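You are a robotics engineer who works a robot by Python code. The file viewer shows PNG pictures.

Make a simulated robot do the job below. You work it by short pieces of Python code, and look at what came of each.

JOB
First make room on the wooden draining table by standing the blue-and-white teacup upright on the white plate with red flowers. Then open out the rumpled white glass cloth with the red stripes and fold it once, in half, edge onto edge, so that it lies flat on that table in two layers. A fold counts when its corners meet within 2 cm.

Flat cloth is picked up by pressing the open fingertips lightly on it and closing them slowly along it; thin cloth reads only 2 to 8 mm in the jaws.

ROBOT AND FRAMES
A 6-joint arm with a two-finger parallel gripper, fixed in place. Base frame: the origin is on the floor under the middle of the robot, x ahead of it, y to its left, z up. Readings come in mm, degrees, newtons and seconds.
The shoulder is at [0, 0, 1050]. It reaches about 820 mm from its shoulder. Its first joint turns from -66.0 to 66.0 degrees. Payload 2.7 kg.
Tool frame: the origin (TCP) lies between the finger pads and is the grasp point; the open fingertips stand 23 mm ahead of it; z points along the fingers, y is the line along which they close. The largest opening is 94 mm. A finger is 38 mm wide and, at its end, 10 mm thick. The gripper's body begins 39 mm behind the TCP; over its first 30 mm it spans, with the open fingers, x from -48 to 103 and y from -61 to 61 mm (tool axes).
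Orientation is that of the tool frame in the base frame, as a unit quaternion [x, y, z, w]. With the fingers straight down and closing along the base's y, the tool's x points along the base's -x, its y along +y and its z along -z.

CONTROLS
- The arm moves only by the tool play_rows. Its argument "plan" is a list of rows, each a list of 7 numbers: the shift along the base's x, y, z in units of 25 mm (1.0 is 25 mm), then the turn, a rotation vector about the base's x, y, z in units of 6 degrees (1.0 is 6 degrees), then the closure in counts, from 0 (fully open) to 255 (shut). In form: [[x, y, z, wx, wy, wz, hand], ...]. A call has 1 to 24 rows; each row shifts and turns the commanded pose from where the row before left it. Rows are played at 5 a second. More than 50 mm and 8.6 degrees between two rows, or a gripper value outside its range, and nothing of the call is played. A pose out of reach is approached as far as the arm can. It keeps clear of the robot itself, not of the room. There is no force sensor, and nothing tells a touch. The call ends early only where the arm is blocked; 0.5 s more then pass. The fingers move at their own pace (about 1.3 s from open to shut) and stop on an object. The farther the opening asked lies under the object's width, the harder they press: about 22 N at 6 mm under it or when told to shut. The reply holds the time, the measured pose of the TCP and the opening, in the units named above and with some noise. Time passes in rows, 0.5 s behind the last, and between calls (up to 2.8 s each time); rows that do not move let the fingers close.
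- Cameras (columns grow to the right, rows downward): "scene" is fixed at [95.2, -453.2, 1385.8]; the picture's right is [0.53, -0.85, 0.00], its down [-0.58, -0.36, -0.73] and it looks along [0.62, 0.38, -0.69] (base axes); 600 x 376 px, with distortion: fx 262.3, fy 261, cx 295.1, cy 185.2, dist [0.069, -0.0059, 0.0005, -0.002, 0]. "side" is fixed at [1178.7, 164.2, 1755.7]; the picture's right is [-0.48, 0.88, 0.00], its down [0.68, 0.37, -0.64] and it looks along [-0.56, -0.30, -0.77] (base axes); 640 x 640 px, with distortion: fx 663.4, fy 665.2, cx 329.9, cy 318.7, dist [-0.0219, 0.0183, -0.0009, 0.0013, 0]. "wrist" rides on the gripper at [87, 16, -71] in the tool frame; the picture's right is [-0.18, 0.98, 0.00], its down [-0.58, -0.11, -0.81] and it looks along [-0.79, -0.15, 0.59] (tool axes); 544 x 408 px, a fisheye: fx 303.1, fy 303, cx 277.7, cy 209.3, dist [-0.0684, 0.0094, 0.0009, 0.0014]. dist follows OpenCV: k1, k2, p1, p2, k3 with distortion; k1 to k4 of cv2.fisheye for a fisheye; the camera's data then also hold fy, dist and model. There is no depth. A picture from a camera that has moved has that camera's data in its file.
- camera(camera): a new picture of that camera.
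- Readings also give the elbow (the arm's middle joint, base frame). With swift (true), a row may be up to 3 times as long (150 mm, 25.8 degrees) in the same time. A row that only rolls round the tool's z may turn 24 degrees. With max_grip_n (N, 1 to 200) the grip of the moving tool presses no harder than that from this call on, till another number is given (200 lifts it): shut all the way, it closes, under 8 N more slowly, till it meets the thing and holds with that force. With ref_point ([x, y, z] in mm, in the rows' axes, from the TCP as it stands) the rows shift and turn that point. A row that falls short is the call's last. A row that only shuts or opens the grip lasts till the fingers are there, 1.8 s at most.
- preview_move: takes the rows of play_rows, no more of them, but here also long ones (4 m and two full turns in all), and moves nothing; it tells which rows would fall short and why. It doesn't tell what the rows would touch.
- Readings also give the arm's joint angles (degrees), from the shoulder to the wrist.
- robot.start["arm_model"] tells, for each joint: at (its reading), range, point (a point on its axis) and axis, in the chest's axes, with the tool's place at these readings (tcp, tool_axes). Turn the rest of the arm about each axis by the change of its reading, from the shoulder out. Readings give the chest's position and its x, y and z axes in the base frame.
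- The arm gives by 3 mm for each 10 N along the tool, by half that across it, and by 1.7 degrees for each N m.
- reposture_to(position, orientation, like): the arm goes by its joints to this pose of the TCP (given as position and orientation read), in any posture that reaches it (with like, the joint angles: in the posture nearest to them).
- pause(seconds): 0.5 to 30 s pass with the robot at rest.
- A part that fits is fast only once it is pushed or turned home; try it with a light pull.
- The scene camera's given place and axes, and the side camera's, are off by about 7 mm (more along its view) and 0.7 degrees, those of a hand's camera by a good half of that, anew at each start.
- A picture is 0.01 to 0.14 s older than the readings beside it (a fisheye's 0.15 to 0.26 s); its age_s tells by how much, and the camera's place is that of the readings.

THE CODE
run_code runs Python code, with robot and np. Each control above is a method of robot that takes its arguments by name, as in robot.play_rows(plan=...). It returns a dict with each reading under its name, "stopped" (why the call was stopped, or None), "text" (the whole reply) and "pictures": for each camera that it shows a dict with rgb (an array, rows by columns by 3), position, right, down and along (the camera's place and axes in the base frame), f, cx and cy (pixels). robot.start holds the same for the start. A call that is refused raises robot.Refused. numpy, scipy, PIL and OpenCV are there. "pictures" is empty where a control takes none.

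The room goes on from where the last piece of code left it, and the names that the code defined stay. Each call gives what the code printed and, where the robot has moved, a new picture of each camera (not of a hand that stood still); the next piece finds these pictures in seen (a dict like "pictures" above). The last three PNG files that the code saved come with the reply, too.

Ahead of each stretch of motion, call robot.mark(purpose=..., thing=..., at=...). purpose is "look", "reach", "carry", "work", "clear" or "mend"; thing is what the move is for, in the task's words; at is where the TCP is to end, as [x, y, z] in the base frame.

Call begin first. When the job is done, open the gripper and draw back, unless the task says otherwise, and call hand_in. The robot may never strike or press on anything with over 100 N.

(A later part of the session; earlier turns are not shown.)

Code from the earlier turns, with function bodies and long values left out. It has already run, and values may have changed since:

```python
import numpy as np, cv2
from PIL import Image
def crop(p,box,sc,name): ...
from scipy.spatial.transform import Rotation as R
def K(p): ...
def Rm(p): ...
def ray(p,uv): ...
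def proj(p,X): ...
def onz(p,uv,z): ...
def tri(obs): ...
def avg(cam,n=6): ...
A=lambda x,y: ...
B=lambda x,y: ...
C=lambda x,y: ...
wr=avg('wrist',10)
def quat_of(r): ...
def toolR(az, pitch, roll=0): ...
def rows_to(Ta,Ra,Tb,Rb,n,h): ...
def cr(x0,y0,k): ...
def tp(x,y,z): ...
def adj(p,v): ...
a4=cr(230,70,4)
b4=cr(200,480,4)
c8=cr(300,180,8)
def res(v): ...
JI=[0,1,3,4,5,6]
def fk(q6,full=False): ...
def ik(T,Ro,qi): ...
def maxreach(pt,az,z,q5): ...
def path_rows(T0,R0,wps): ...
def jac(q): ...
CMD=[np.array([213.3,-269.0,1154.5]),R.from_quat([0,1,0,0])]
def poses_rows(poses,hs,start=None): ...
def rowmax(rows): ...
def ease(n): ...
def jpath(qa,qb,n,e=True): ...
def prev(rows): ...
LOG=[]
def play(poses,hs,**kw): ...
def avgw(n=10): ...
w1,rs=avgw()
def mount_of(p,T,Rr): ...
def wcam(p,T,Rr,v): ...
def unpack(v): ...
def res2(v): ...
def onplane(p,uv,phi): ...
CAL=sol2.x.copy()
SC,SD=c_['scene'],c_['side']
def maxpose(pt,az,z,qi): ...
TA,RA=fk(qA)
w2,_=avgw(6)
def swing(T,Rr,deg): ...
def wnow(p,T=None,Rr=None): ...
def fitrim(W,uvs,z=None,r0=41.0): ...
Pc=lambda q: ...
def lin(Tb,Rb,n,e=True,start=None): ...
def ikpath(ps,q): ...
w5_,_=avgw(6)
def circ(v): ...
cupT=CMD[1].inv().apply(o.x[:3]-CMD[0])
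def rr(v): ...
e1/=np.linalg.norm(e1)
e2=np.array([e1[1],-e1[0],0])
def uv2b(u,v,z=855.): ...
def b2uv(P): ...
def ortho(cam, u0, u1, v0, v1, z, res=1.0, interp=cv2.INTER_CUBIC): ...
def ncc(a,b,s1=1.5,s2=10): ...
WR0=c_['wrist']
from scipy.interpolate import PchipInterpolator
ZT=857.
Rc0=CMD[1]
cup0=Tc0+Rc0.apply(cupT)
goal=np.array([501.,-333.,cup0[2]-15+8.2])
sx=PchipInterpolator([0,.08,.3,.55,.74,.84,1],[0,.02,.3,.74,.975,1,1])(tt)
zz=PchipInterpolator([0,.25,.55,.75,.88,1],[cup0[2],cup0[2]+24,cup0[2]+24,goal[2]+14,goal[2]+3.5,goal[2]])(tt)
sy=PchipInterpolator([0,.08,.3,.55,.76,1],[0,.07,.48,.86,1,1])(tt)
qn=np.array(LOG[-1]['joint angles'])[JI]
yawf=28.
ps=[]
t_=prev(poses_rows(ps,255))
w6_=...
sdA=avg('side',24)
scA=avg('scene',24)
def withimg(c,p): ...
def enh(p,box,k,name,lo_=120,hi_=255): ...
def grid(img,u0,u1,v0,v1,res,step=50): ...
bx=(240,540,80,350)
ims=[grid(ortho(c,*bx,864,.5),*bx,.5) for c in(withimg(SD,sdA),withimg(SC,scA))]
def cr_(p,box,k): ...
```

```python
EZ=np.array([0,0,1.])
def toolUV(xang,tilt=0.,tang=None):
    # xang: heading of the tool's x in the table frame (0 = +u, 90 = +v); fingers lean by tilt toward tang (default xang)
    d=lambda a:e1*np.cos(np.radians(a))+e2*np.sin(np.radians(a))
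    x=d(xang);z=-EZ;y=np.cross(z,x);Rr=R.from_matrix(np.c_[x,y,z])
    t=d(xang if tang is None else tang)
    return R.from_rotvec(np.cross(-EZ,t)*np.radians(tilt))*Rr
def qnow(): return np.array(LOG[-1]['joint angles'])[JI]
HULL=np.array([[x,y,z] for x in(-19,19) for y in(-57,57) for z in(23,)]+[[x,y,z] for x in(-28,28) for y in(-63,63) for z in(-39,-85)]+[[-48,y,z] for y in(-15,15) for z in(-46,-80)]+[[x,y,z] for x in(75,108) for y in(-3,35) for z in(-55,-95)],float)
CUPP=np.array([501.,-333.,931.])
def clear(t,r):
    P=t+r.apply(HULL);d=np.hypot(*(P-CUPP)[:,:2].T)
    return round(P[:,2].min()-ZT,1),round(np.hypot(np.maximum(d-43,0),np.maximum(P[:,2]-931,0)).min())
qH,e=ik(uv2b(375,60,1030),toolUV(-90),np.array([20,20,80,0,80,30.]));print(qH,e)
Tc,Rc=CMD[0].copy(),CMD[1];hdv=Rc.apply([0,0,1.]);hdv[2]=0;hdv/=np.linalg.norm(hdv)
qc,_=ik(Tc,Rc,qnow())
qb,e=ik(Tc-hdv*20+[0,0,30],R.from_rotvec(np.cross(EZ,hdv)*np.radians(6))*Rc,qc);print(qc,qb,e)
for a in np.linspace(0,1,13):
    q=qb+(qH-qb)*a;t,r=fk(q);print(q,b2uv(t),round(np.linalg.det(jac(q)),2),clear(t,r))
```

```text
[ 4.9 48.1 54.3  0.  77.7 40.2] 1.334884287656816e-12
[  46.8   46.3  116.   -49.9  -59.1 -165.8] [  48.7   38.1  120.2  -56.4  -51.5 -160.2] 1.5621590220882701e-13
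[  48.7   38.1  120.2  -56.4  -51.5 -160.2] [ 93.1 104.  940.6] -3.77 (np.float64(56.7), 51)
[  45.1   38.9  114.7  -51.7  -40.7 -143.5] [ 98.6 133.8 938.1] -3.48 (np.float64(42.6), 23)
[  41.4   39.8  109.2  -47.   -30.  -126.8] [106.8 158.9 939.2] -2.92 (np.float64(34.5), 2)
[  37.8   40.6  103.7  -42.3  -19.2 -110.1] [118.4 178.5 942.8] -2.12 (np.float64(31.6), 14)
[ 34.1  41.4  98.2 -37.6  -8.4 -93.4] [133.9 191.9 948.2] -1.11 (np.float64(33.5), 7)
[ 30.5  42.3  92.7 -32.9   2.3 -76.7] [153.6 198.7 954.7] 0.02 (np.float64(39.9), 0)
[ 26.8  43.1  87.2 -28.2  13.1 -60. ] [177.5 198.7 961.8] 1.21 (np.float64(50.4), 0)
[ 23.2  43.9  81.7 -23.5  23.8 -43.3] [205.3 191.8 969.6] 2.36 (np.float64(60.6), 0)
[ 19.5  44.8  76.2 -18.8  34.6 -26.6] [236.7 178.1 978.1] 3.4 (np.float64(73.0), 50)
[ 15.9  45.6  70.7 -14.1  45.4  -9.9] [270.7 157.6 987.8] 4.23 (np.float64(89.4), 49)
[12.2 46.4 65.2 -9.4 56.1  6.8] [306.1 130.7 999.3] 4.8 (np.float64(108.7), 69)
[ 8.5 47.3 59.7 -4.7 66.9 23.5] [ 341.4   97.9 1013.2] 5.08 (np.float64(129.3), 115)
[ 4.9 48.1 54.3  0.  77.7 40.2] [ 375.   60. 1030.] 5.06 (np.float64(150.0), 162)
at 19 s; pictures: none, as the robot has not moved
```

```python
def jspline(knots,qs,n):
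    f=PchipInterpolator(knots,np.array(qs),axis=0);return [f(a) for a in np.arange(1,n+1)/n]
def mid(a): return qb+(qH-qb)*a
def build(n=29):
    kn=[0,.12,.35,.6,.82,1]
    qs=[qc,qb+[0,-1,1,0,0,0],mid(.27)+[0,-17,2,0,0,0],mid(.58)+[0,-17,4,0,0,0],mid(.85)+[0,-7,3,0,0,0],qH]
    return jspline(kn,qs,n)
qs=build(31);ps=[fk(q) for q in qs]
for q,(t,r) in zip(qs,ps): print(q,b2uv(t),round(np.linalg.det(jac(q)),2),clear(t,r))
rows=poses_rows(ps,120);print(rowmax(rows),prev(rows[:24]))
```

```text
[  47.8   43.6  118.4  -52.7  -57.7 -165.3] [102.2 108.3 918.3] -4.11 (np.float64(32.3), 38)
[  48.4   41.1  120.1  -54.8  -55.8 -163.8] [ 99.2 101.3 926.7] -3.95 (np.float64(42.5), 42)
[  48.7   38.7  121.   -56.1  -53.4 -161.8] [ 96.2  98.7 936.3] -3.8 (np.float64(52.5), 47)
[  48.7   36.5  121.1  -56.3  -50.7 -159.4] [ 92.2 101.2 948. ] -3.68 (np.float64(64.0), 56)
[  48.1   34.1  120.2  -55.5  -47.1 -155. ] [ 90.  110.3 965.7] -3.56 (np.float64(80.1), 54)
[  46.7   31.6  118.3  -53.8  -42.7 -148.5] [ 90.7 124.  989.6] -3.42 (np.float64(101.2), 50)
[  44.9   29.2  115.7  -51.4  -37.6 -140.5] [  94.1  139.4 1017.9] -3.21 (np.float64(125.5), 70)
[  42.8   27.   112.7  -48.7  -32.2 -131.5] [  99.9  153.9 1047.9] -2.91 (np.float64(150.3), 96)
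[  40.6   25.3  109.6  -45.9  -26.6 -122.2] [ 107.3  165.7 1075.9] -2.54 (np.float64(172.6), 110)
[  38.5   24.1  106.6  -43.2  -21.1 -113.1] [ 115.3  174.4 1097.7] -2.12 (np.float64(188.9), 121)
[  36.6   23.8  104.   -40.8  -15.9 -104.9] [ 122.3  180.4 1109.2] -1.67 (np.float64(195.9), 125)
[ 34.9  23.9 101.7 -38.6 -10.8 -97. ] [ 129.3  184.5 1114.9] -1.21 (np.float64(198.2), 125)
[ 33.2  24.1  99.4 -36.4  -5.7 -89.1] [ 137.1  187.1 1118.9] -0.72 (np.float64(199.9), 126)
[ 31.4  24.4  97.  -34.1  -0.5 -81. ] [ 145.8  188.3 1121.4] -0.2 (np.float64(201.4), 127)
[ 29.7  24.8  94.7 -31.8   4.7 -73. ] [ 155.5  188.2 1122.8] 0.33 (np.float64(203.1), 129)
[ 27.9  25.3  92.4 -29.6   9.9 -64.9] [ 166.1  186.7 1123.4] 0.86 (np.float64(205.2), 131)
[ 26.1  25.9  89.9 -27.3  15.1 -56.8] [ 177.7  184.  1123.5] 1.4 (np.float64(207.4), 133)
[ 24.4  26.5  87.5 -25.   20.3 -48.8] [ 190.2  180.  1123.4] 1.92 (np.float64(206.9), 133)
[ 22.6  27.2  84.9 -22.8  25.5 -40.7] [ 203.6  174.9 1123. ] 2.42 (np.float64(207.3), 133)
[ 20.8  28.5  82.2 -20.4  30.8 -32.5] [ 218.6  168.9 1117.6] 2.92 (np.float64(204.2), 134)
[ 18.9  30.3  79.4 -18.1  36.3 -24. ] [ 235.   161.6 1107.6] 3.41 (np.float64(198.0), 138)
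[ 17.1  32.4  76.5 -15.7  41.7 -15.6] [ 252.1  152.9 1095. ] 3.86 (np.float64(190.1), 145)
[ 15.3  34.6  73.7 -13.4  46.9  -7.5] [ 269.3  142.9 1081.5] 4.25 (np.float64(181.6), 139)
[ 13.6  36.8  70.9 -11.2  51.9   0.3] [ 286.1  132.  1068.9] 4.57 (np.float64(173.8), 124)
[12.1 38.9 68.2 -9.2 56.5  7.4] [ 301.7  121.  1058.9] 4.81 (np.float64(167.8), 118)
[10.7 40.6 65.7 -7.4 60.6 13.8] [ 315.9  110.4 1052.1] 4.97 (np.float64(164.3), 120)
[ 9.3 42.2 63.3 -5.7 64.5 19.8] [ 329.4   99.6 1046.4] 5.08 (np.float64(161.3), 128)
[ 8.1 43.7 60.9 -4.1 68.2 25.5] [ 342.1   89.  1041.4] 5.13 (np.float64(158.4), 134)
[ 6.9 45.2 58.6 -2.6 71.6 30.8] [ 353.9   78.7 1037. ] 5.15 (np.float64(155.3), 142)
[ 5.9 46.7 56.4 -1.3 74.8 35.7] [ 364.9   69.  1033.3] 5.12 (np.float64(152.2), 152)
[ 4.9 48.1 54.3  0.  77.7 40.2] [ 375.   60. 1030.] 5.06 (np.float64(150.0), 162)
(np.float64(33.78968237398054), np.float64(10.159895786189924)) every row is in reach
at 19 s; pictures: scene, wrist, side
```

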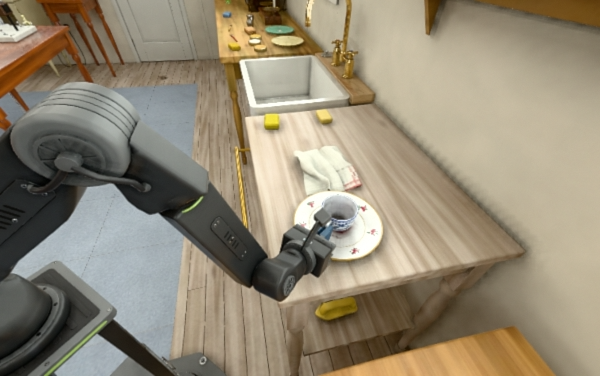

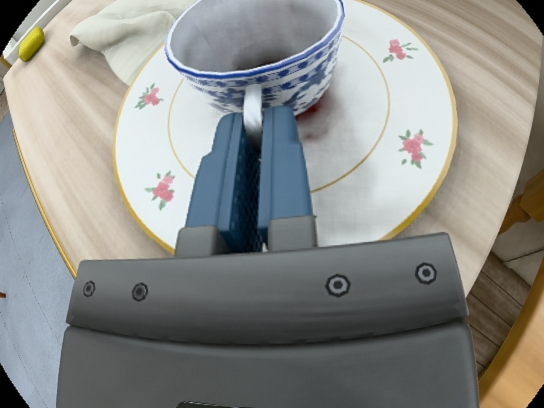

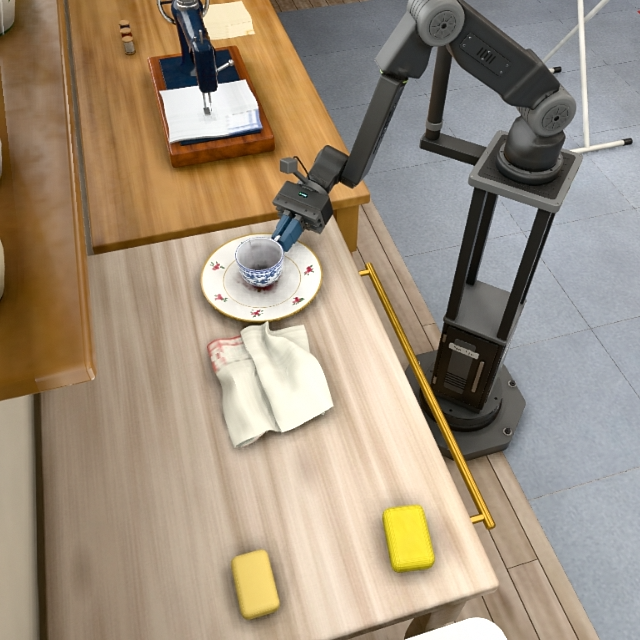

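```python
def build(n):
    kn=[0,.11,.34,.6,.83,1]
    qs=[qc,qb+[0,0,1,0,0,0],mid(.27)+[0,-11,2,0,0,0],mid(.58)+[0,-11,3,0,0,0],mid(.86)+[0,-4,2,0,0,0],qH]
    return jspline(kn,qs,n)
qs=build(38);ps=[fk(q) for q in qs]
rows=poses_rows(ps,0);print(rowmax(rows),[clear(t,r)[1] for t,r in ps])
if rowmax(rows)[1]<8.58:
    robot.mark(purpose='clear',thing="blue-and-white teacup",at=[float(x) for x in ps[13][0]])
    r=play([(Tc,Rc)]+ps[:14],[170]+list(np.linspace(150,0,14)))
    t_=prev(poses_rows(ps[14:],0));print(t_)
    if r['stopped'] is None and t_.startswith('every'):
        robot.mark(purpose='reach',thing="glass cloth",at=[float(x) for x in uv2b(375,150,880)])
        r=play(ps[14:],0)
        w7,_=avgw(10);enh(w7,(130,60,420,270),4.4,'a.png',40)
```

```text
(np.float64(21.1941906945915), np.float64(8.06040084494207)) [37, 41, 44, 49, 53, 48, 41, 37, 51, 64, 65, 65, 65, 64, 64, 66, 68, 70, 72, 75, 77, 78, 80, 83, 90, 101, 115, 106, 99, 96, 99, 106, 117, 125, 133, 142, 152, 162]
t 22.6 pos [482.7, -361.0, 1050.5] err [-1.2  1.  -0.3] [ 0.2 -0.2  0. ] w 93.9 q [35.5, 29.7, 0.0, 102.5, -40.3, -12.4, -98.2] stopped None
every row is in reach
t 27.8 pos [569.4, -97.8, 1030.2] err [ 0.1 -0.3  0.2] [-0.1  0.   0.2] w 93.9 q [4.8, 48.0, 0.0, 54.5, 0.0, 77.5, 40.2] stopped None
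at 28 s; pictures: scene, wrist, side, a.png
```

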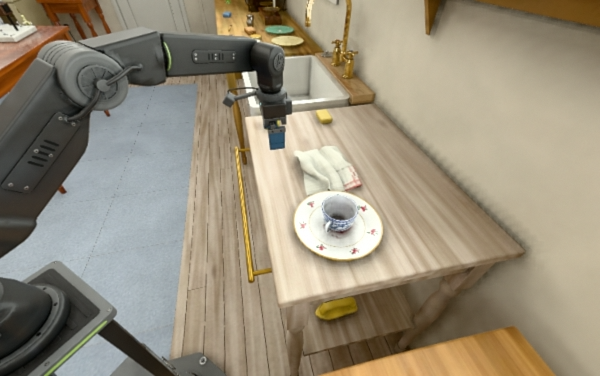

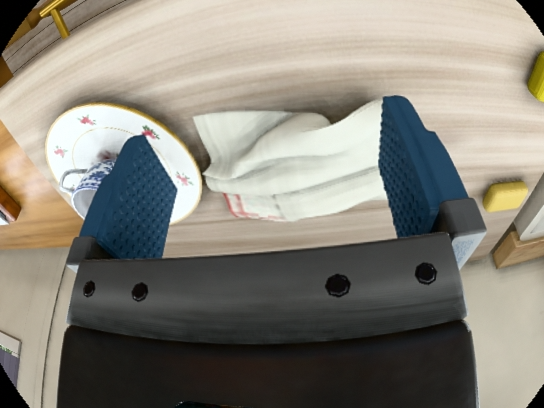

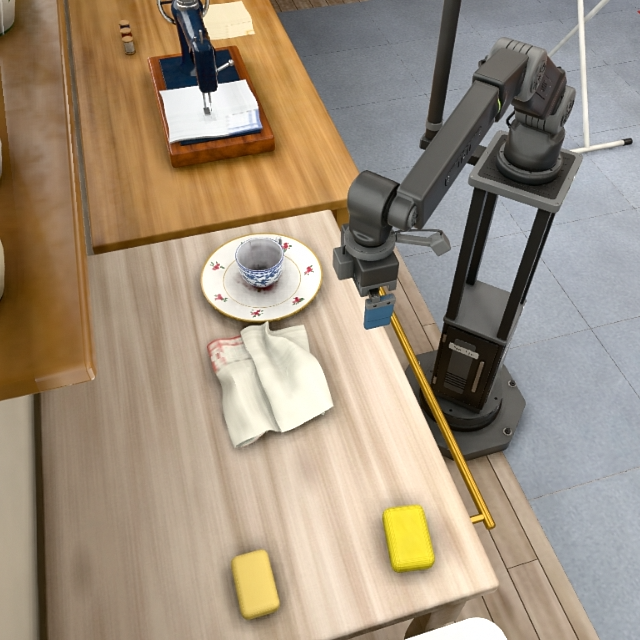

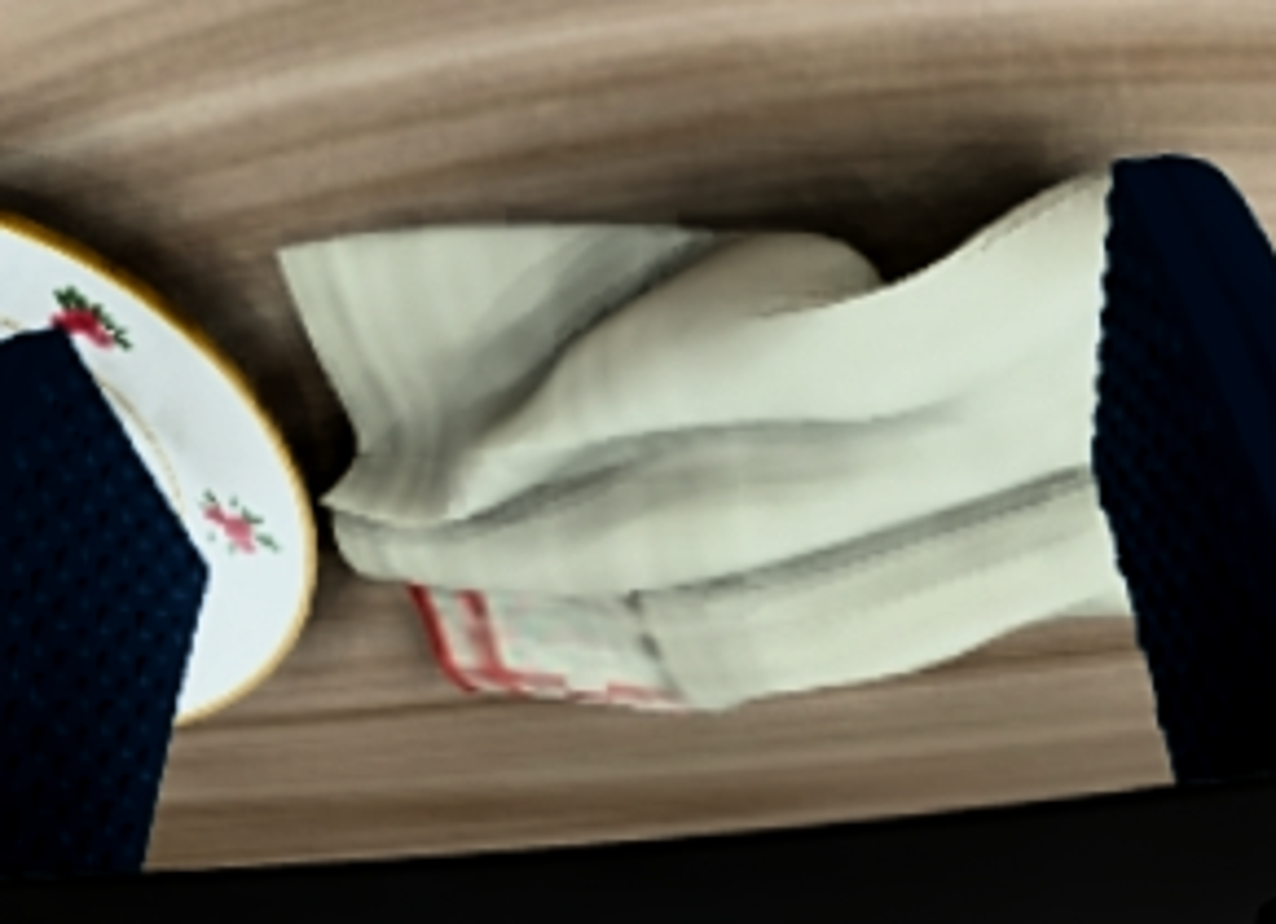

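```python
W7=wnow(w7);W6=wcam(w6_,Tc,Rc,CAL[12:18]);SDa=withimg(SD,sdA);SCa=withimg(SC,scA)
bx=(240,540,80,350)
def E(im): return (np.clip((im.astype(float)-50)/205,0,1)**1.5*255).astype(np.uint8)
rowsI=[]
for z in(860,878):
    rowsI.append(np.hstack([grid(E(ortho(c,*bx,z,.6)),*bx,.6) for c in(W7,SDa,W6)]))
Image.fromarray(np.vstack(rowsI)).save('a.png')
e7=cr(130,60,4.4);e8=cr(195,310,8);e14=cr(285,138,14);e6=cr(40,0,7);e9=cr(275,170,9)
T_={'A':[(W7,e7(277,248)),(SDa,e8(872,118)),(WR0,e9(563,105))],
'peak':[(W7,e7(322,500)),(SDa,e8(580,90)),(WR0,e9(345,330))],
'B curl tip':[(SDa,e8(1030,838)),(W6,e6(232,325))],
'B top':[(SDa,e8(1110,768)),(W6,e6(215,248)),(SCa,e14(128,200))],
'pleat u-':[(SDa,e8(365,180)),(wnow(w2,TA,RA),(0+(610-405+.5)/4.5,190+778/4.5))],
'seam':[(W7,e7(633,600)),(SDa,e8(450,390)),(SCa,e14(733,462)),(WR0,e9(428,532))],
'seam back':[(W7,e7(700,710)),(SDa,e8(190,480)),(SCa,e14(925,385))],
}
for k,o in T_.items():
    X,rs=tri(o);print(k,b2uv(X),rs)
for z in (858,865,872,880,888): print(z,b2uv(onz(W7,[e7(500,225),e7(690,230),e7(820,235),e7(880,282),e7(960,250),e7(1112,168)],z))[:,:2].round().tolist())
```

```text
A [282.  132.6 859.6] [array([-0.4, -0. ]), array([0.1, 0.2]), array([-0. ,  0.1])]
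peak [274.5 194.5 881.1] [array([-0.5,  0.7]), array([-0. ,  0.3]), array([ 0.3, -0.3])]
B curl tip [467.7 144.4 864. ] [array([ 4.4, -0.9]), array([ 4.1, -3.4])]
B top [465.9 138.4 880.5] [array([-2.1,  0.2]), array([-2.9,  3.8]), array([ 0.8, -0.5])]
pleat u- [272.4 243.3 864.1] [array([-0.7,  0.6]), array([-0.3,  2. ])]
seam [342.1 241.2 882.3] [array([-1. , -1.5]), array([-2.4, -0.5]), array([-0.3, -0.3]), array([ 1.1, -0.2])]
seam back [353.4 291.5 885.3] [array([ 0.3, -0.6]), array([ 0.6, -0.3]), array([ 0.5, -0.1])]
858 [[333.0, 140.0], [373.0, 149.0], [401.0, 154.0], [413.0, 170.0], [432.0, 163.0], [467.0, 143.0]]
865 [[335.0, 135.0], [374.0, 144.0], [401.0, 149.0], [413.0, 164.0], [431.0, 157.0], [465.0, 138.0]]
872 [[336.0, 130.0], [374.0, 139.0], [401.0, 144.0], [412.0, 159.0], [430.0, 152.0], [463.0, 133.0]]
880 [[338.0, 125.0], [375.0, 133.0], [400.0, 139.0], [412.0, 152.0], [429.0, 146.0], [461.0, 128.0]]
888 [[341.0, 120.0], [376.0, 128.0], [400.0, 133.0], [411.0, 146.0], [427.0, 140.0], [458.0, 122.0]]
at 28 s; pictures: a.png
```

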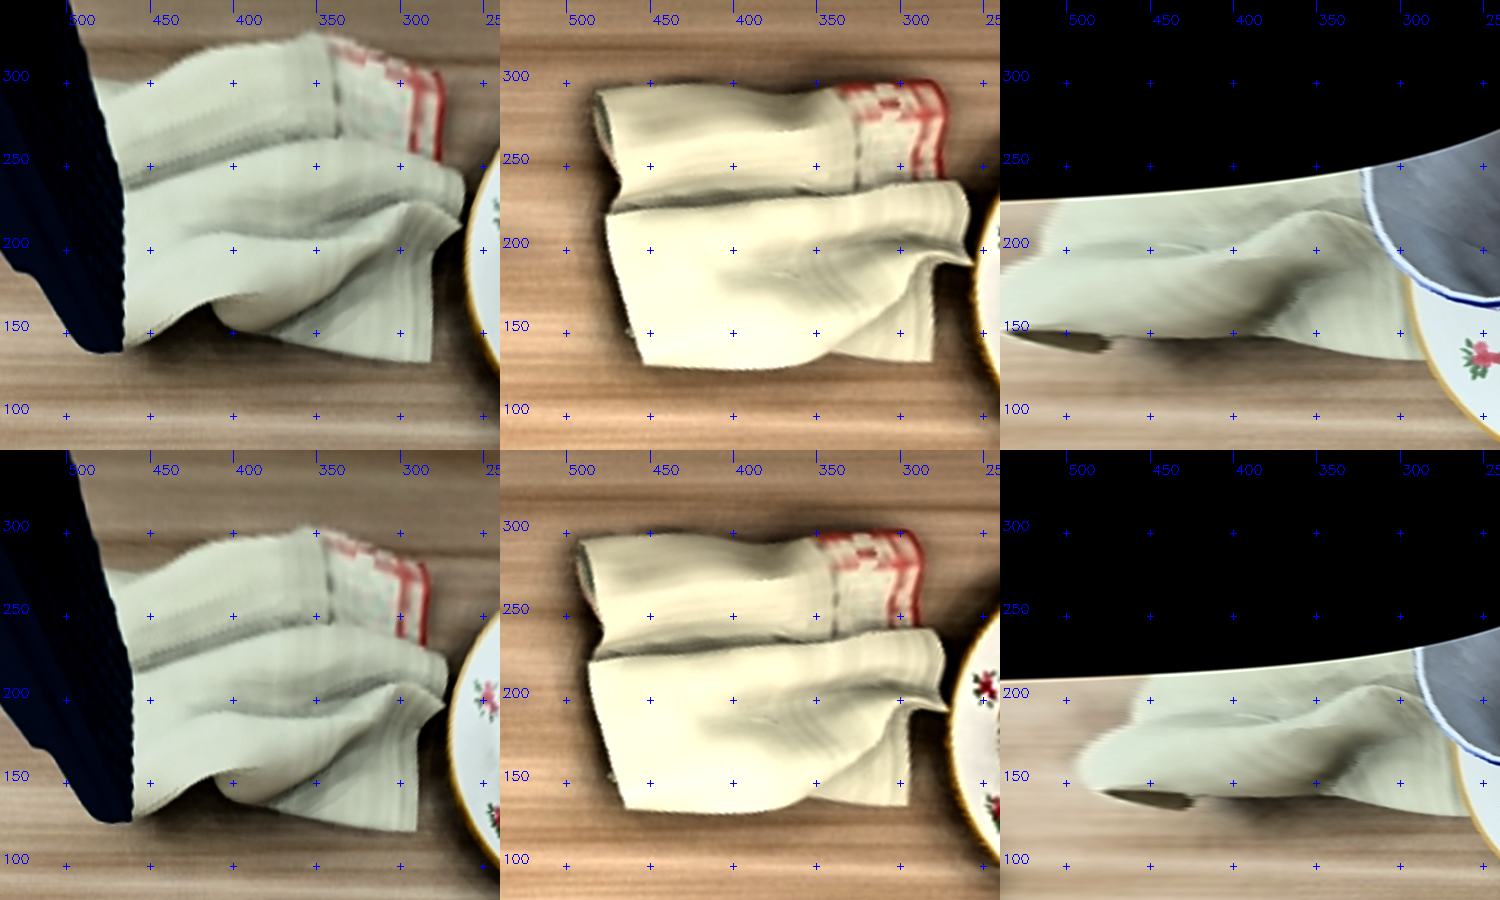

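```python
for v_ in (300,350,400):
    d=ray(SD,[(94,378)])[0];t=(v_-b2uv(SD['position'])[1])/(d@e2);print('shelf corner if v=',v_,b2uv(SD['position']+d*t))
print('table back corners',b2uv(onz(SC,[a4(1183,722),a4(575,135)],ZT)))
print('table front',b2uv(onz(SD,[c8(242,236),b4(1198,420),(430,436)],ZT)))
print('bracket',[b2uv(SC['position']+ray(SC,[(428,35)])[0]*(550-b2uv(SC['position'])[1])/(ray(SC,[(428,35)])[0]@e2))])
def tip(u,v,z,Rr): return uv2b(u,v,z)-Rr.apply([0,0,23]),Rr
q=qnow()
for u,v_,z,xa,ti,ta in((390,157,866,180,11,90),(390,157,866,180,13,90),(390,190,1000,180,35,90),(390,250,1100,175,60,85),(390,290,1140,170,75,80),(390,300,1140,168,78,78),(390,310,1140,165,80,75),(390,250,1020,175,55,85),(390,150,930,180,20,90),(390,20,865,180,0,90)):
    t,r_=tip(u,v_,z,toolUV(xa,ti,ta));q,e=ik(t,r_,q+[0,-2,4,0,0,0]);print(u,v_,z,q,round(e,1),round(np.linalg.det(jac(q)),2))
```

```text
shelf corner if v= 300 [1017.5  300.  1786.3]
shelf corner if v= 350 [ 826.4  350.  1541.1]
shelf corner if v= 400 [ 635.3  400.  1296. ]
table back corners [[  5.2 578.3 857. ]
 [774.8 566.3 857. ]]
table front [[  3.5   1.6 857. ]
 [779.3   1.1 857. ]
 [546.1   4.3 857. ]]
bracket [array([ 540.1,  550. , 1176.3])]
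390 157 866 [  7.4  74.4  30.9  -7.3  66.1 -49.8] 0.0 2.5
390 157 866 [  7.   71.9  36.4  -9.1  61.7 -48.3] 0.0 2.98
390 190 1000 [  5.5  55.3  52.7 -29.6  47.6 -34.9] 0.0 3.41
390 250 1100 [  8.6  51.7  55.7 -60.5  31.3 -16.5] 0.0 2.3
390 290 1140 [ 13.8  54.4  53.  -93.8  20.5   9.8] 0.0 1.58
390 300 1140 [  15.8   56.    51.5 -105.9   17.6   20.4] 0.0 1.42
390 310 1140 [  17.9   57.9   48.6 -117.2   13.5   30. ] 0.0 1.12
390 250 1020 [  9.2  56.7  58.2 -61.9  28.5 -12.3] 0.0 2.21
390 150 930 [  5.4  59.4  51.5 -15.6  54.5 -42.9] 0.0 3.92
390 20 865 [  1.   53.3  71.4   0.   55.3 -45.9] 0.0 5.15
at 28 s; pictures: none, as the robot has not moved
```

```python
def hand(w): return float(np.clip(255*(1-w/94.3),0,255))
def spath(wps,n,knots=None):
    # smooth path through waypoints [(T,R)], starting from the commanded pose
    W=[(CMD[0],CMD[1])]+list(wps);kn=np.linspace(0,1,len(W)) if knots is None else np.array(knots,float)
    from scipy.spatial.transform import RotationSpline
    fp=PchipInterpolator(kn,np.array([w[0] for w in W]),axis=0)
    Rref=W[len(W)//2][1];fr=PchipInterpolator(kn,np.array([(w[1]*Rref.inv()).as_rotvec() for w in W]),axis=0)
    return [(fp(a),R.from_rotvec(fr(a))*Rref) for a in np.arange(1,n+1)/n]
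def check(ps,hs,show=True):
    out=ikpath(ps,qnow());rows=poses_rows(ps,hs)
    if show:
        for (t,r),(q,e,d) in zip(ps,out): print(b2uv(t+r.apply([0,0,23])),q,round(e,1),round(d,2),clear(t,r))
    m=rowmax(rows);t_=prev(rows[:24]);print(m,t_)
    return t_.startswith('every') and m[0]<50 and m[1]<8.6
RG=toolUV(180,12,90)
ps=lin(*tip(389,150,915,RG),13);hs=list(np.linspace(0,hand(66),14)[1:])
if check(ps,hs,False):
    robot.mark(purpose='reach',thing="glass cloth",at=[float(x) for x in tip(389,157,864,RG)[0]])
    r=play(ps,hs)
    w8,_=avgw(8);enh(w8,(120,20,420,270),4,'a.png',40)
    sd8=avg('side',6);enh(sd8,(195,290,365,460),6,'b.png',30)
```

```text
(np.float64(11.942314468854113), np.float64(8.55224488200178)) every row is in reach
t 30.9 pos [638.4, -148.9, 937.7] err [-1.  -1.   0.2] [ 0.1 -0.3  0. ] w 66.2 q [6.9, 66.4, 0.0, 38.3, -8.0, 65.8, -49.2] stopped None
at 31 s; pictures: scene, wrist, side, a.png, b.png
```

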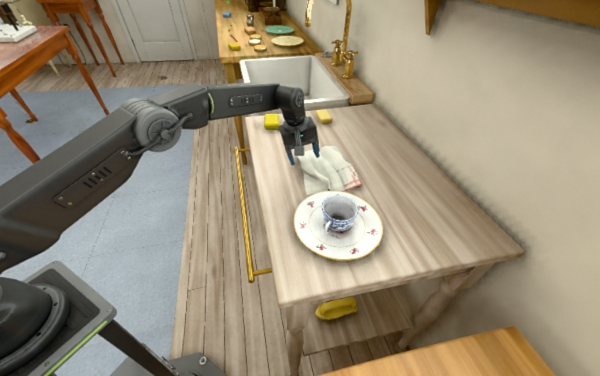

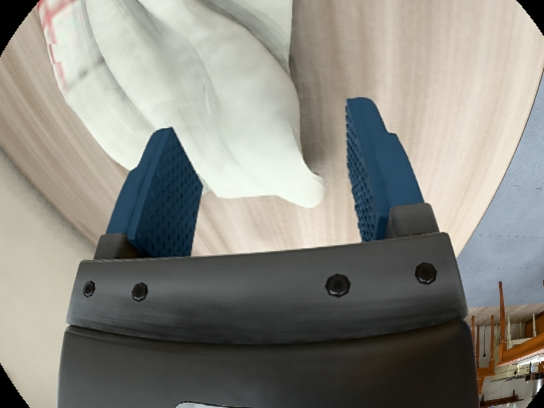

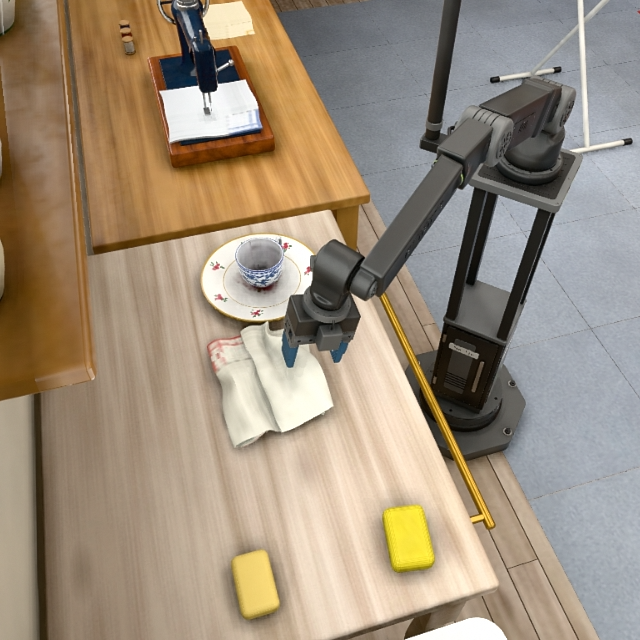

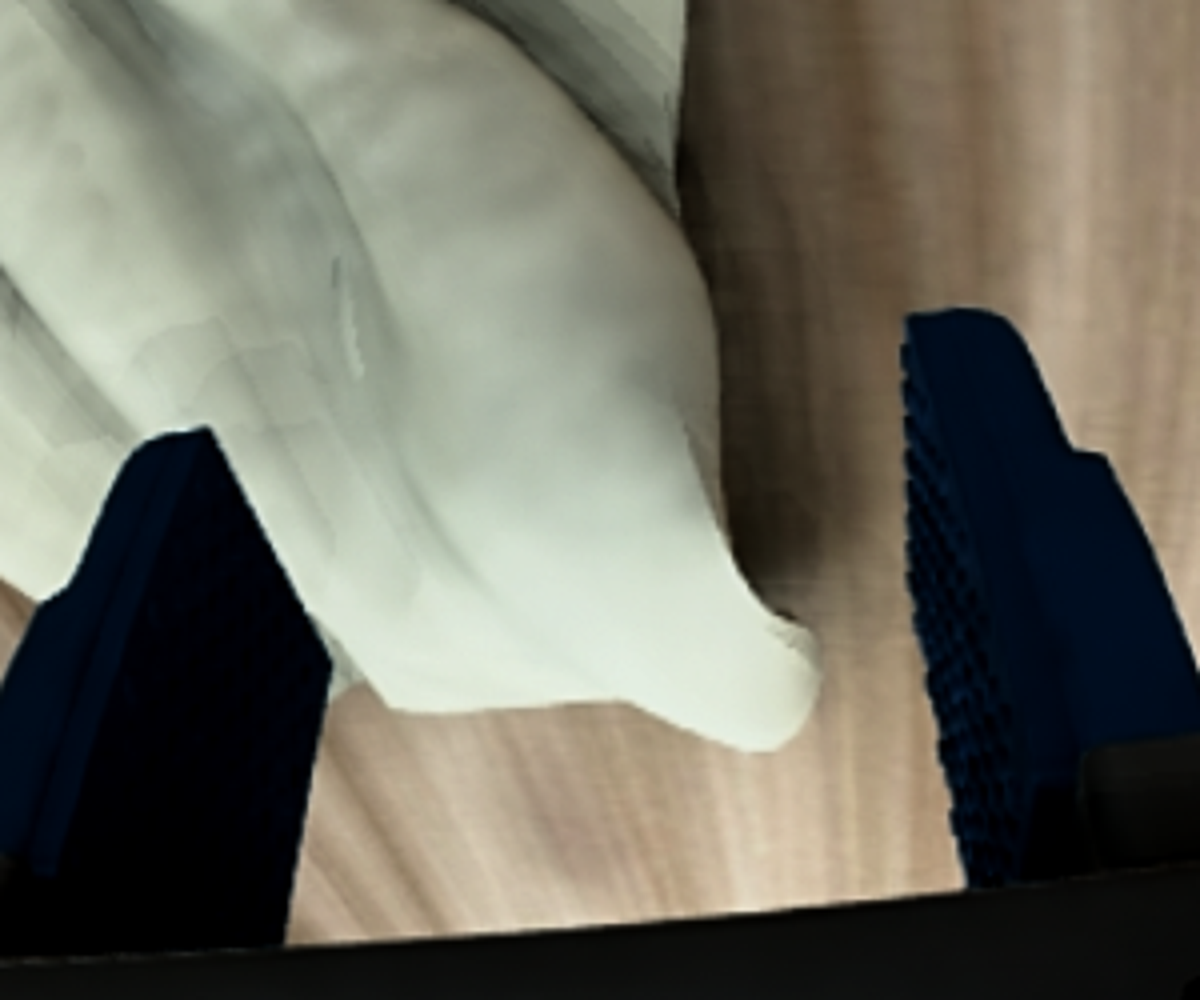

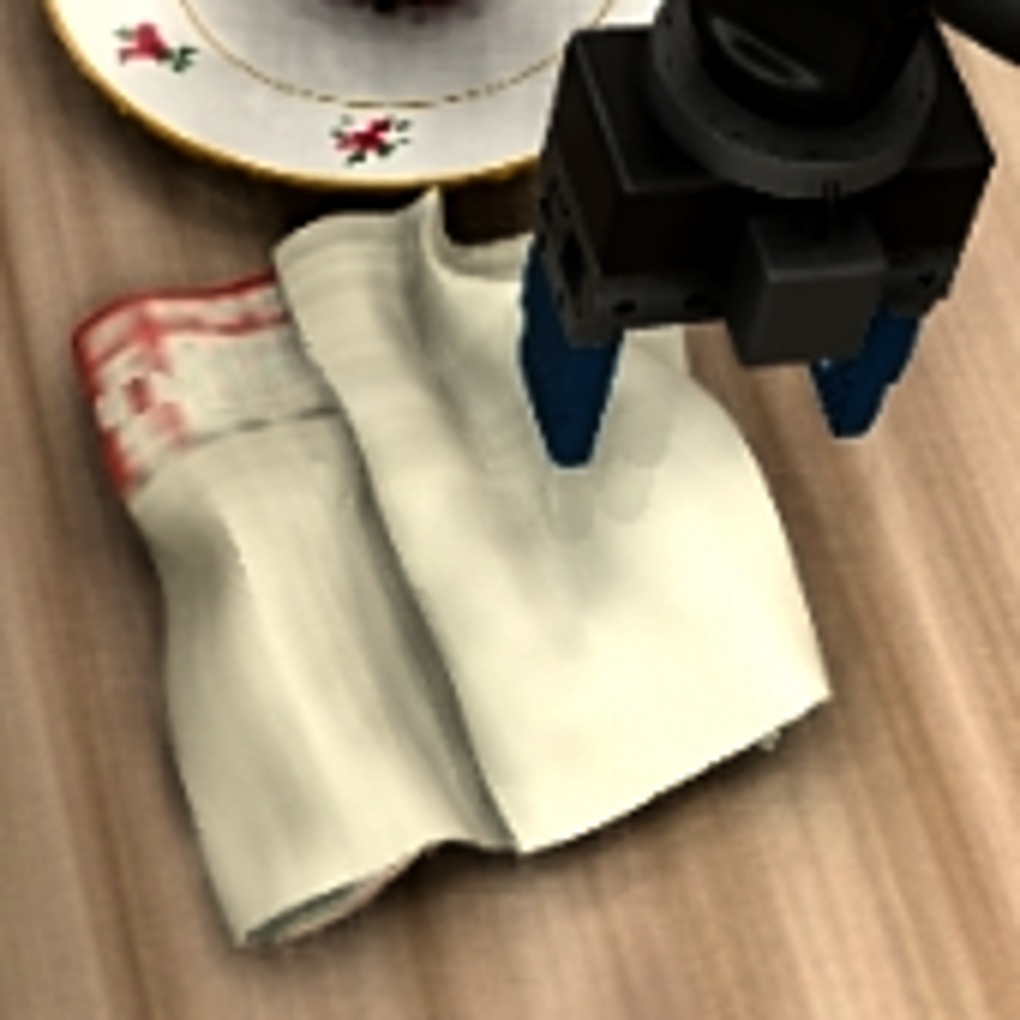

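```python
ps=lin(*tip(389,158,867.5,RG),6);hs=[hand(66)]*6
ws=[58,50,42,34,26,18,10,0,0]
wl=[66,62,54,46,38,30,22,14,8]
for w,w2_ in zip(ws,wl):
    ps.append(tip(389,158,858.3+(w2_/2+10)*np.sin(np.radians(12)),RG));hs.append(hand(w))
if check(ps,hs,False):
    r=play(ps,hs)
    w9,_=avgw(6);enh(w9,(100,0,440,270),3.5,'a.png',40)
    sd9=avg('side',6);enh(sd9,(195,290,365,460),6,'b.png',30)
```

```text
(np.float64(9.633794683301085), np.float64(6.560082270874096e-15)) every row is in reach
t 37.4 pos [644.8, -153.0, 886.7] err [-0.2  0.6  3. ] [-0.1 -0.4 -0.2] w 2.6 q [7.3, 72.9, 0.0, 34.6, -8.3, 62.7, -48.8] stopped None
at 37 s; pictures: scene, wrist, side, a.png, b.png
```

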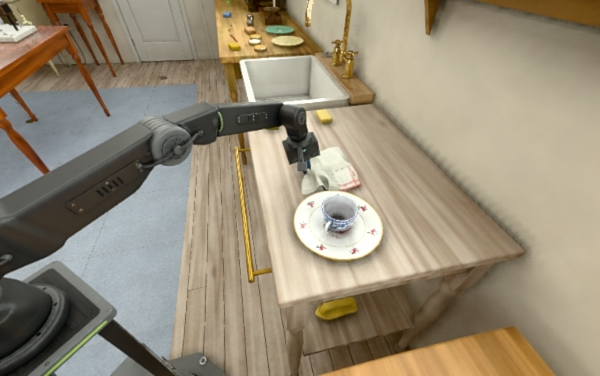

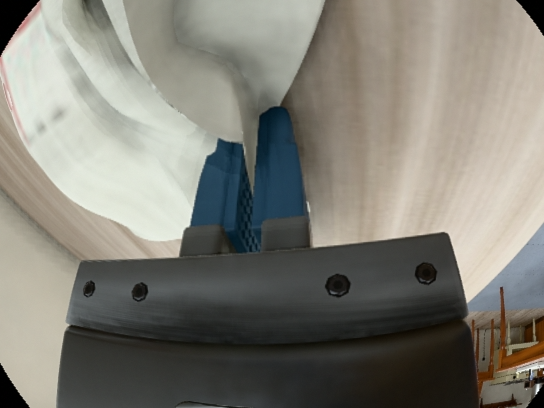

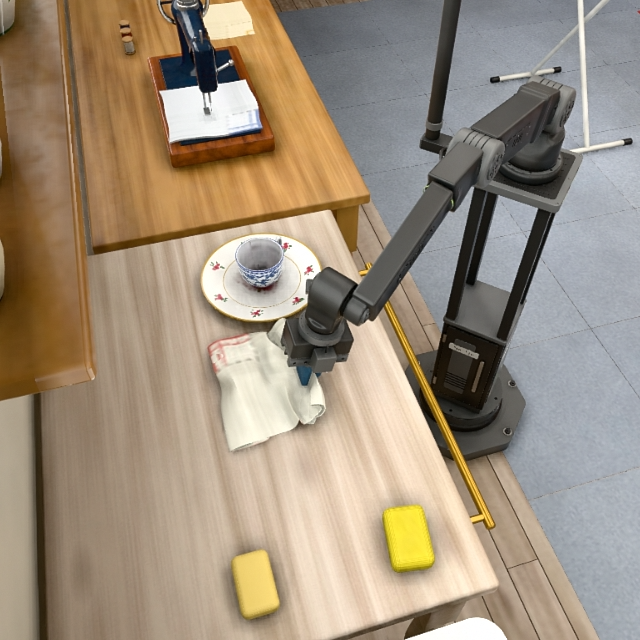

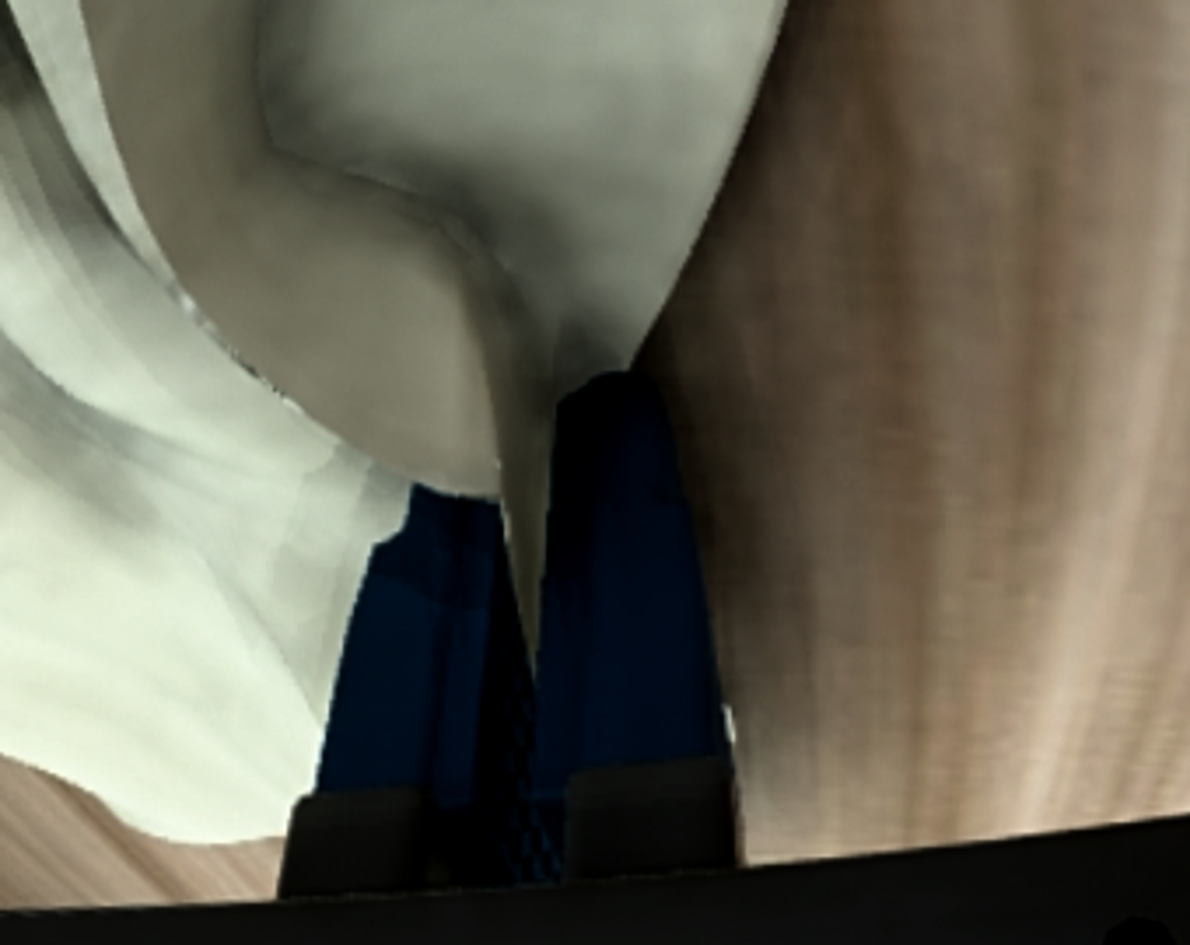

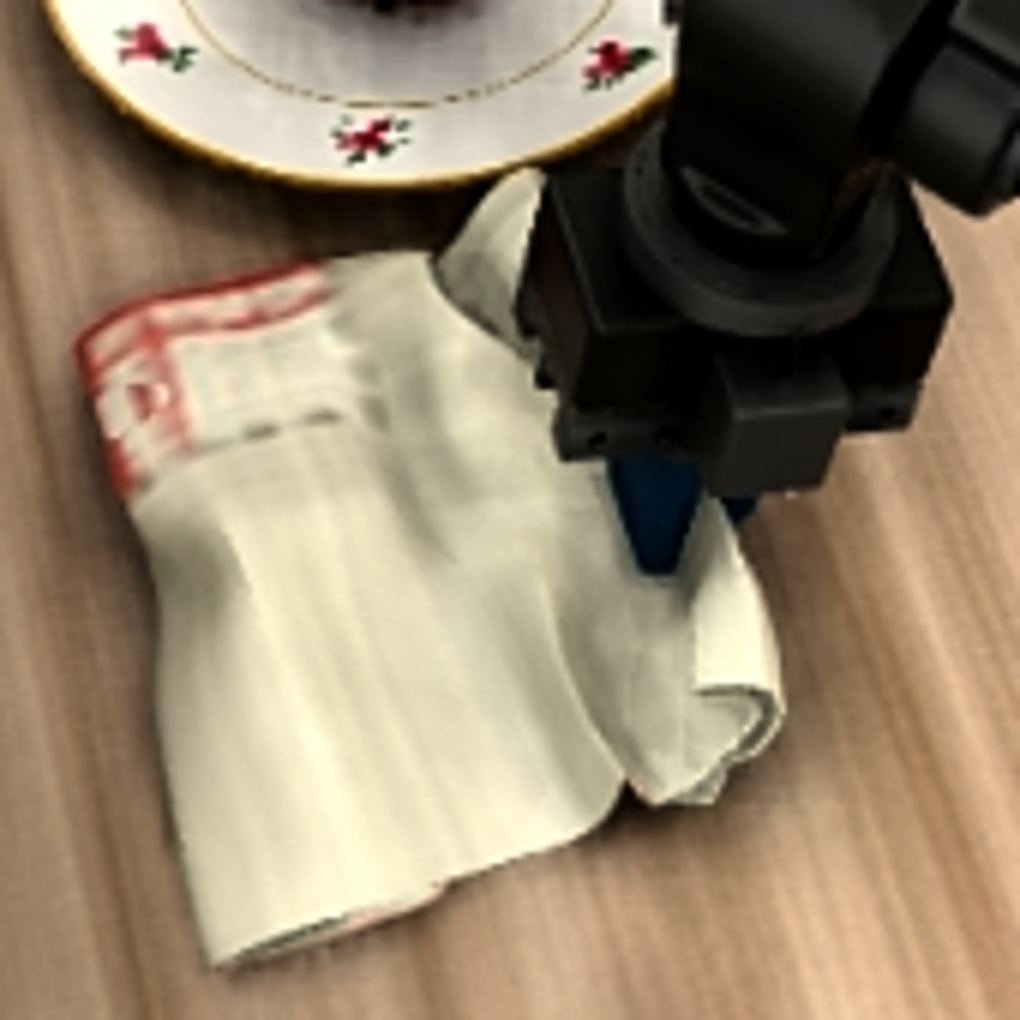

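```python
wps=[tip(389,160,930,toolUV(180,18,90)),tip(391,195,1040,toolUV(178,40,88)),tip(394,255,1135,toolUV(174,62,84)),tip(396,292,1172,toolUV(172,73,82))]
ps=spath(wps,20,[0,.2,.47,.75,1])
if check(ps,255):
    robot.mark(purpose='work',thing="glass cloth (lift to open it out)",at=[float(x) for x in ps[-1][0]])
    r=play(ps,255)
    sd10=avg('side',6);enh(sd10,(120,200,380,480),4,'b.png',20)
    sc10=avg('scene',6);enh(sc10,(270,20,420,210),5,'a.png',20)
```

```text
[389.  158.1 877.5] [  7.2  71.4  35.3  -8.7  63.5 -48.9] 0.0 2.92 (np.float64(7.9), 86)
[389.  158.5 894.4] [  7.   68.8  37.8  -9.8  62.6 -48.2] 0.0 3.14 (np.float64(23.5), 92)
[389.  159.2 911.9] [  6.7  66.   40.6 -11.2  61.3 -47.3] 0.0 3.35 (np.float64(39.2), 101)
[389. 160. 930.] [  6.4  63.2  43.3 -12.9  59.9 -46.2] 0.0 3.52 (np.float64(55.4), 112)
[389.1 162.5 949.3] [  6.1  60.5  45.9 -15.2  58.  -44.7] 0.0 3.64 (np.float64(72.1), 125)
[389.4 167.9 970. ] [  5.7  57.9  48.5 -18.6  55.3 -42.9] 0.0 3.67 (np.float64(89.2), 137)
[389.8 175.1 991.3] [  5.5  55.6  50.9 -22.7  52.2 -40.6] 0.0 3.63 (np.float64(106.5), 147)
[ 390.3  183.4 1012.3] [  5.4  53.6  52.9 -27.2  49.1 -38. ] 0.0 3.52 (np.float64(123.6), 158)
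[ 390.8  191.8 1032.4] [  5.4  52.1  54.4 -31.8  46.2 -35.4] 0.0 3.38 (np.float64(140.1), 168)
[ 391.3  200.2 1051.3] [  5.5  51.   55.1 -36.1  43.8 -33. ] 0.0 3.23 (np.float64(155.8), 177)
[ 391.8  210.5 1070.6] [  5.9  50.4  55.1 -40.4  41.4 -30.8] 0.0 3.03 (np.float64(172.1), 187)
[ 392.4  222.1 1089.6] [  6.4  50.3  54.3 -44.7  39.1 -28.7] 0.0 2.8 (np.float64(188.3), 197)
[ 393.   234.  1107.3] [  7.   50.6  53.  -48.8  36.8 -26.8] 0.0 2.56 (np.float64(203.6), 207)
[ 393.5  245.3 1122.8] [  7.7  51.3  51.3 -52.6  34.8 -25.1] 0.0 2.32 (np.float64(217.0), 216)
[ 394.  255. 1135.] [  8.3  52.1  49.6 -55.9  33.  -23.4] 0.0 2.11 (np.float64(227.7), 223)
[ 394.5  263.5 1144.9] [  8.9  53.   47.8 -58.8  31.6 -21.8] 0.0 1.92 (np.float64(236.4), 228)
[ 394.9  271.4 1154. ] [  9.4  54.1  45.7 -61.3  30.3 -20.5] 0.0 1.73 (np.float64(244.5), 234)
[ 395.3  278.8 1161.9] [  9.9  55.4  43.4 -63.3  29.3 -19.5] 0.0 1.54 (np.float64(251.5), 239)
[ 395.7  285.7 1168. ] [ 10.4  56.9  40.8 -64.7  28.4 -19.1] 0.0 1.36 (np.float64(257.0), 242)
[ 396.  292. 1172.] [ 10.8  58.5  37.9 -65.4  27.8 -19.1] 0.0 1.17 (np.float64(260.5), 245)
(np.float64(21.213169445810927), np.float64(4.725995008275697)) every row is in reach
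t 41.8 pos [729.3, -234.2, 1177.3] err [-1.1 -0.5 -1.4] [ 0.3 -0.1  0. ] w 2.5 q [10.9, 57.9, 0.0, 39.3, -66.4, 27.2, -17.7] stopped None
at 44 s; pictures: scene, wrist, side, b.png, a.png
```

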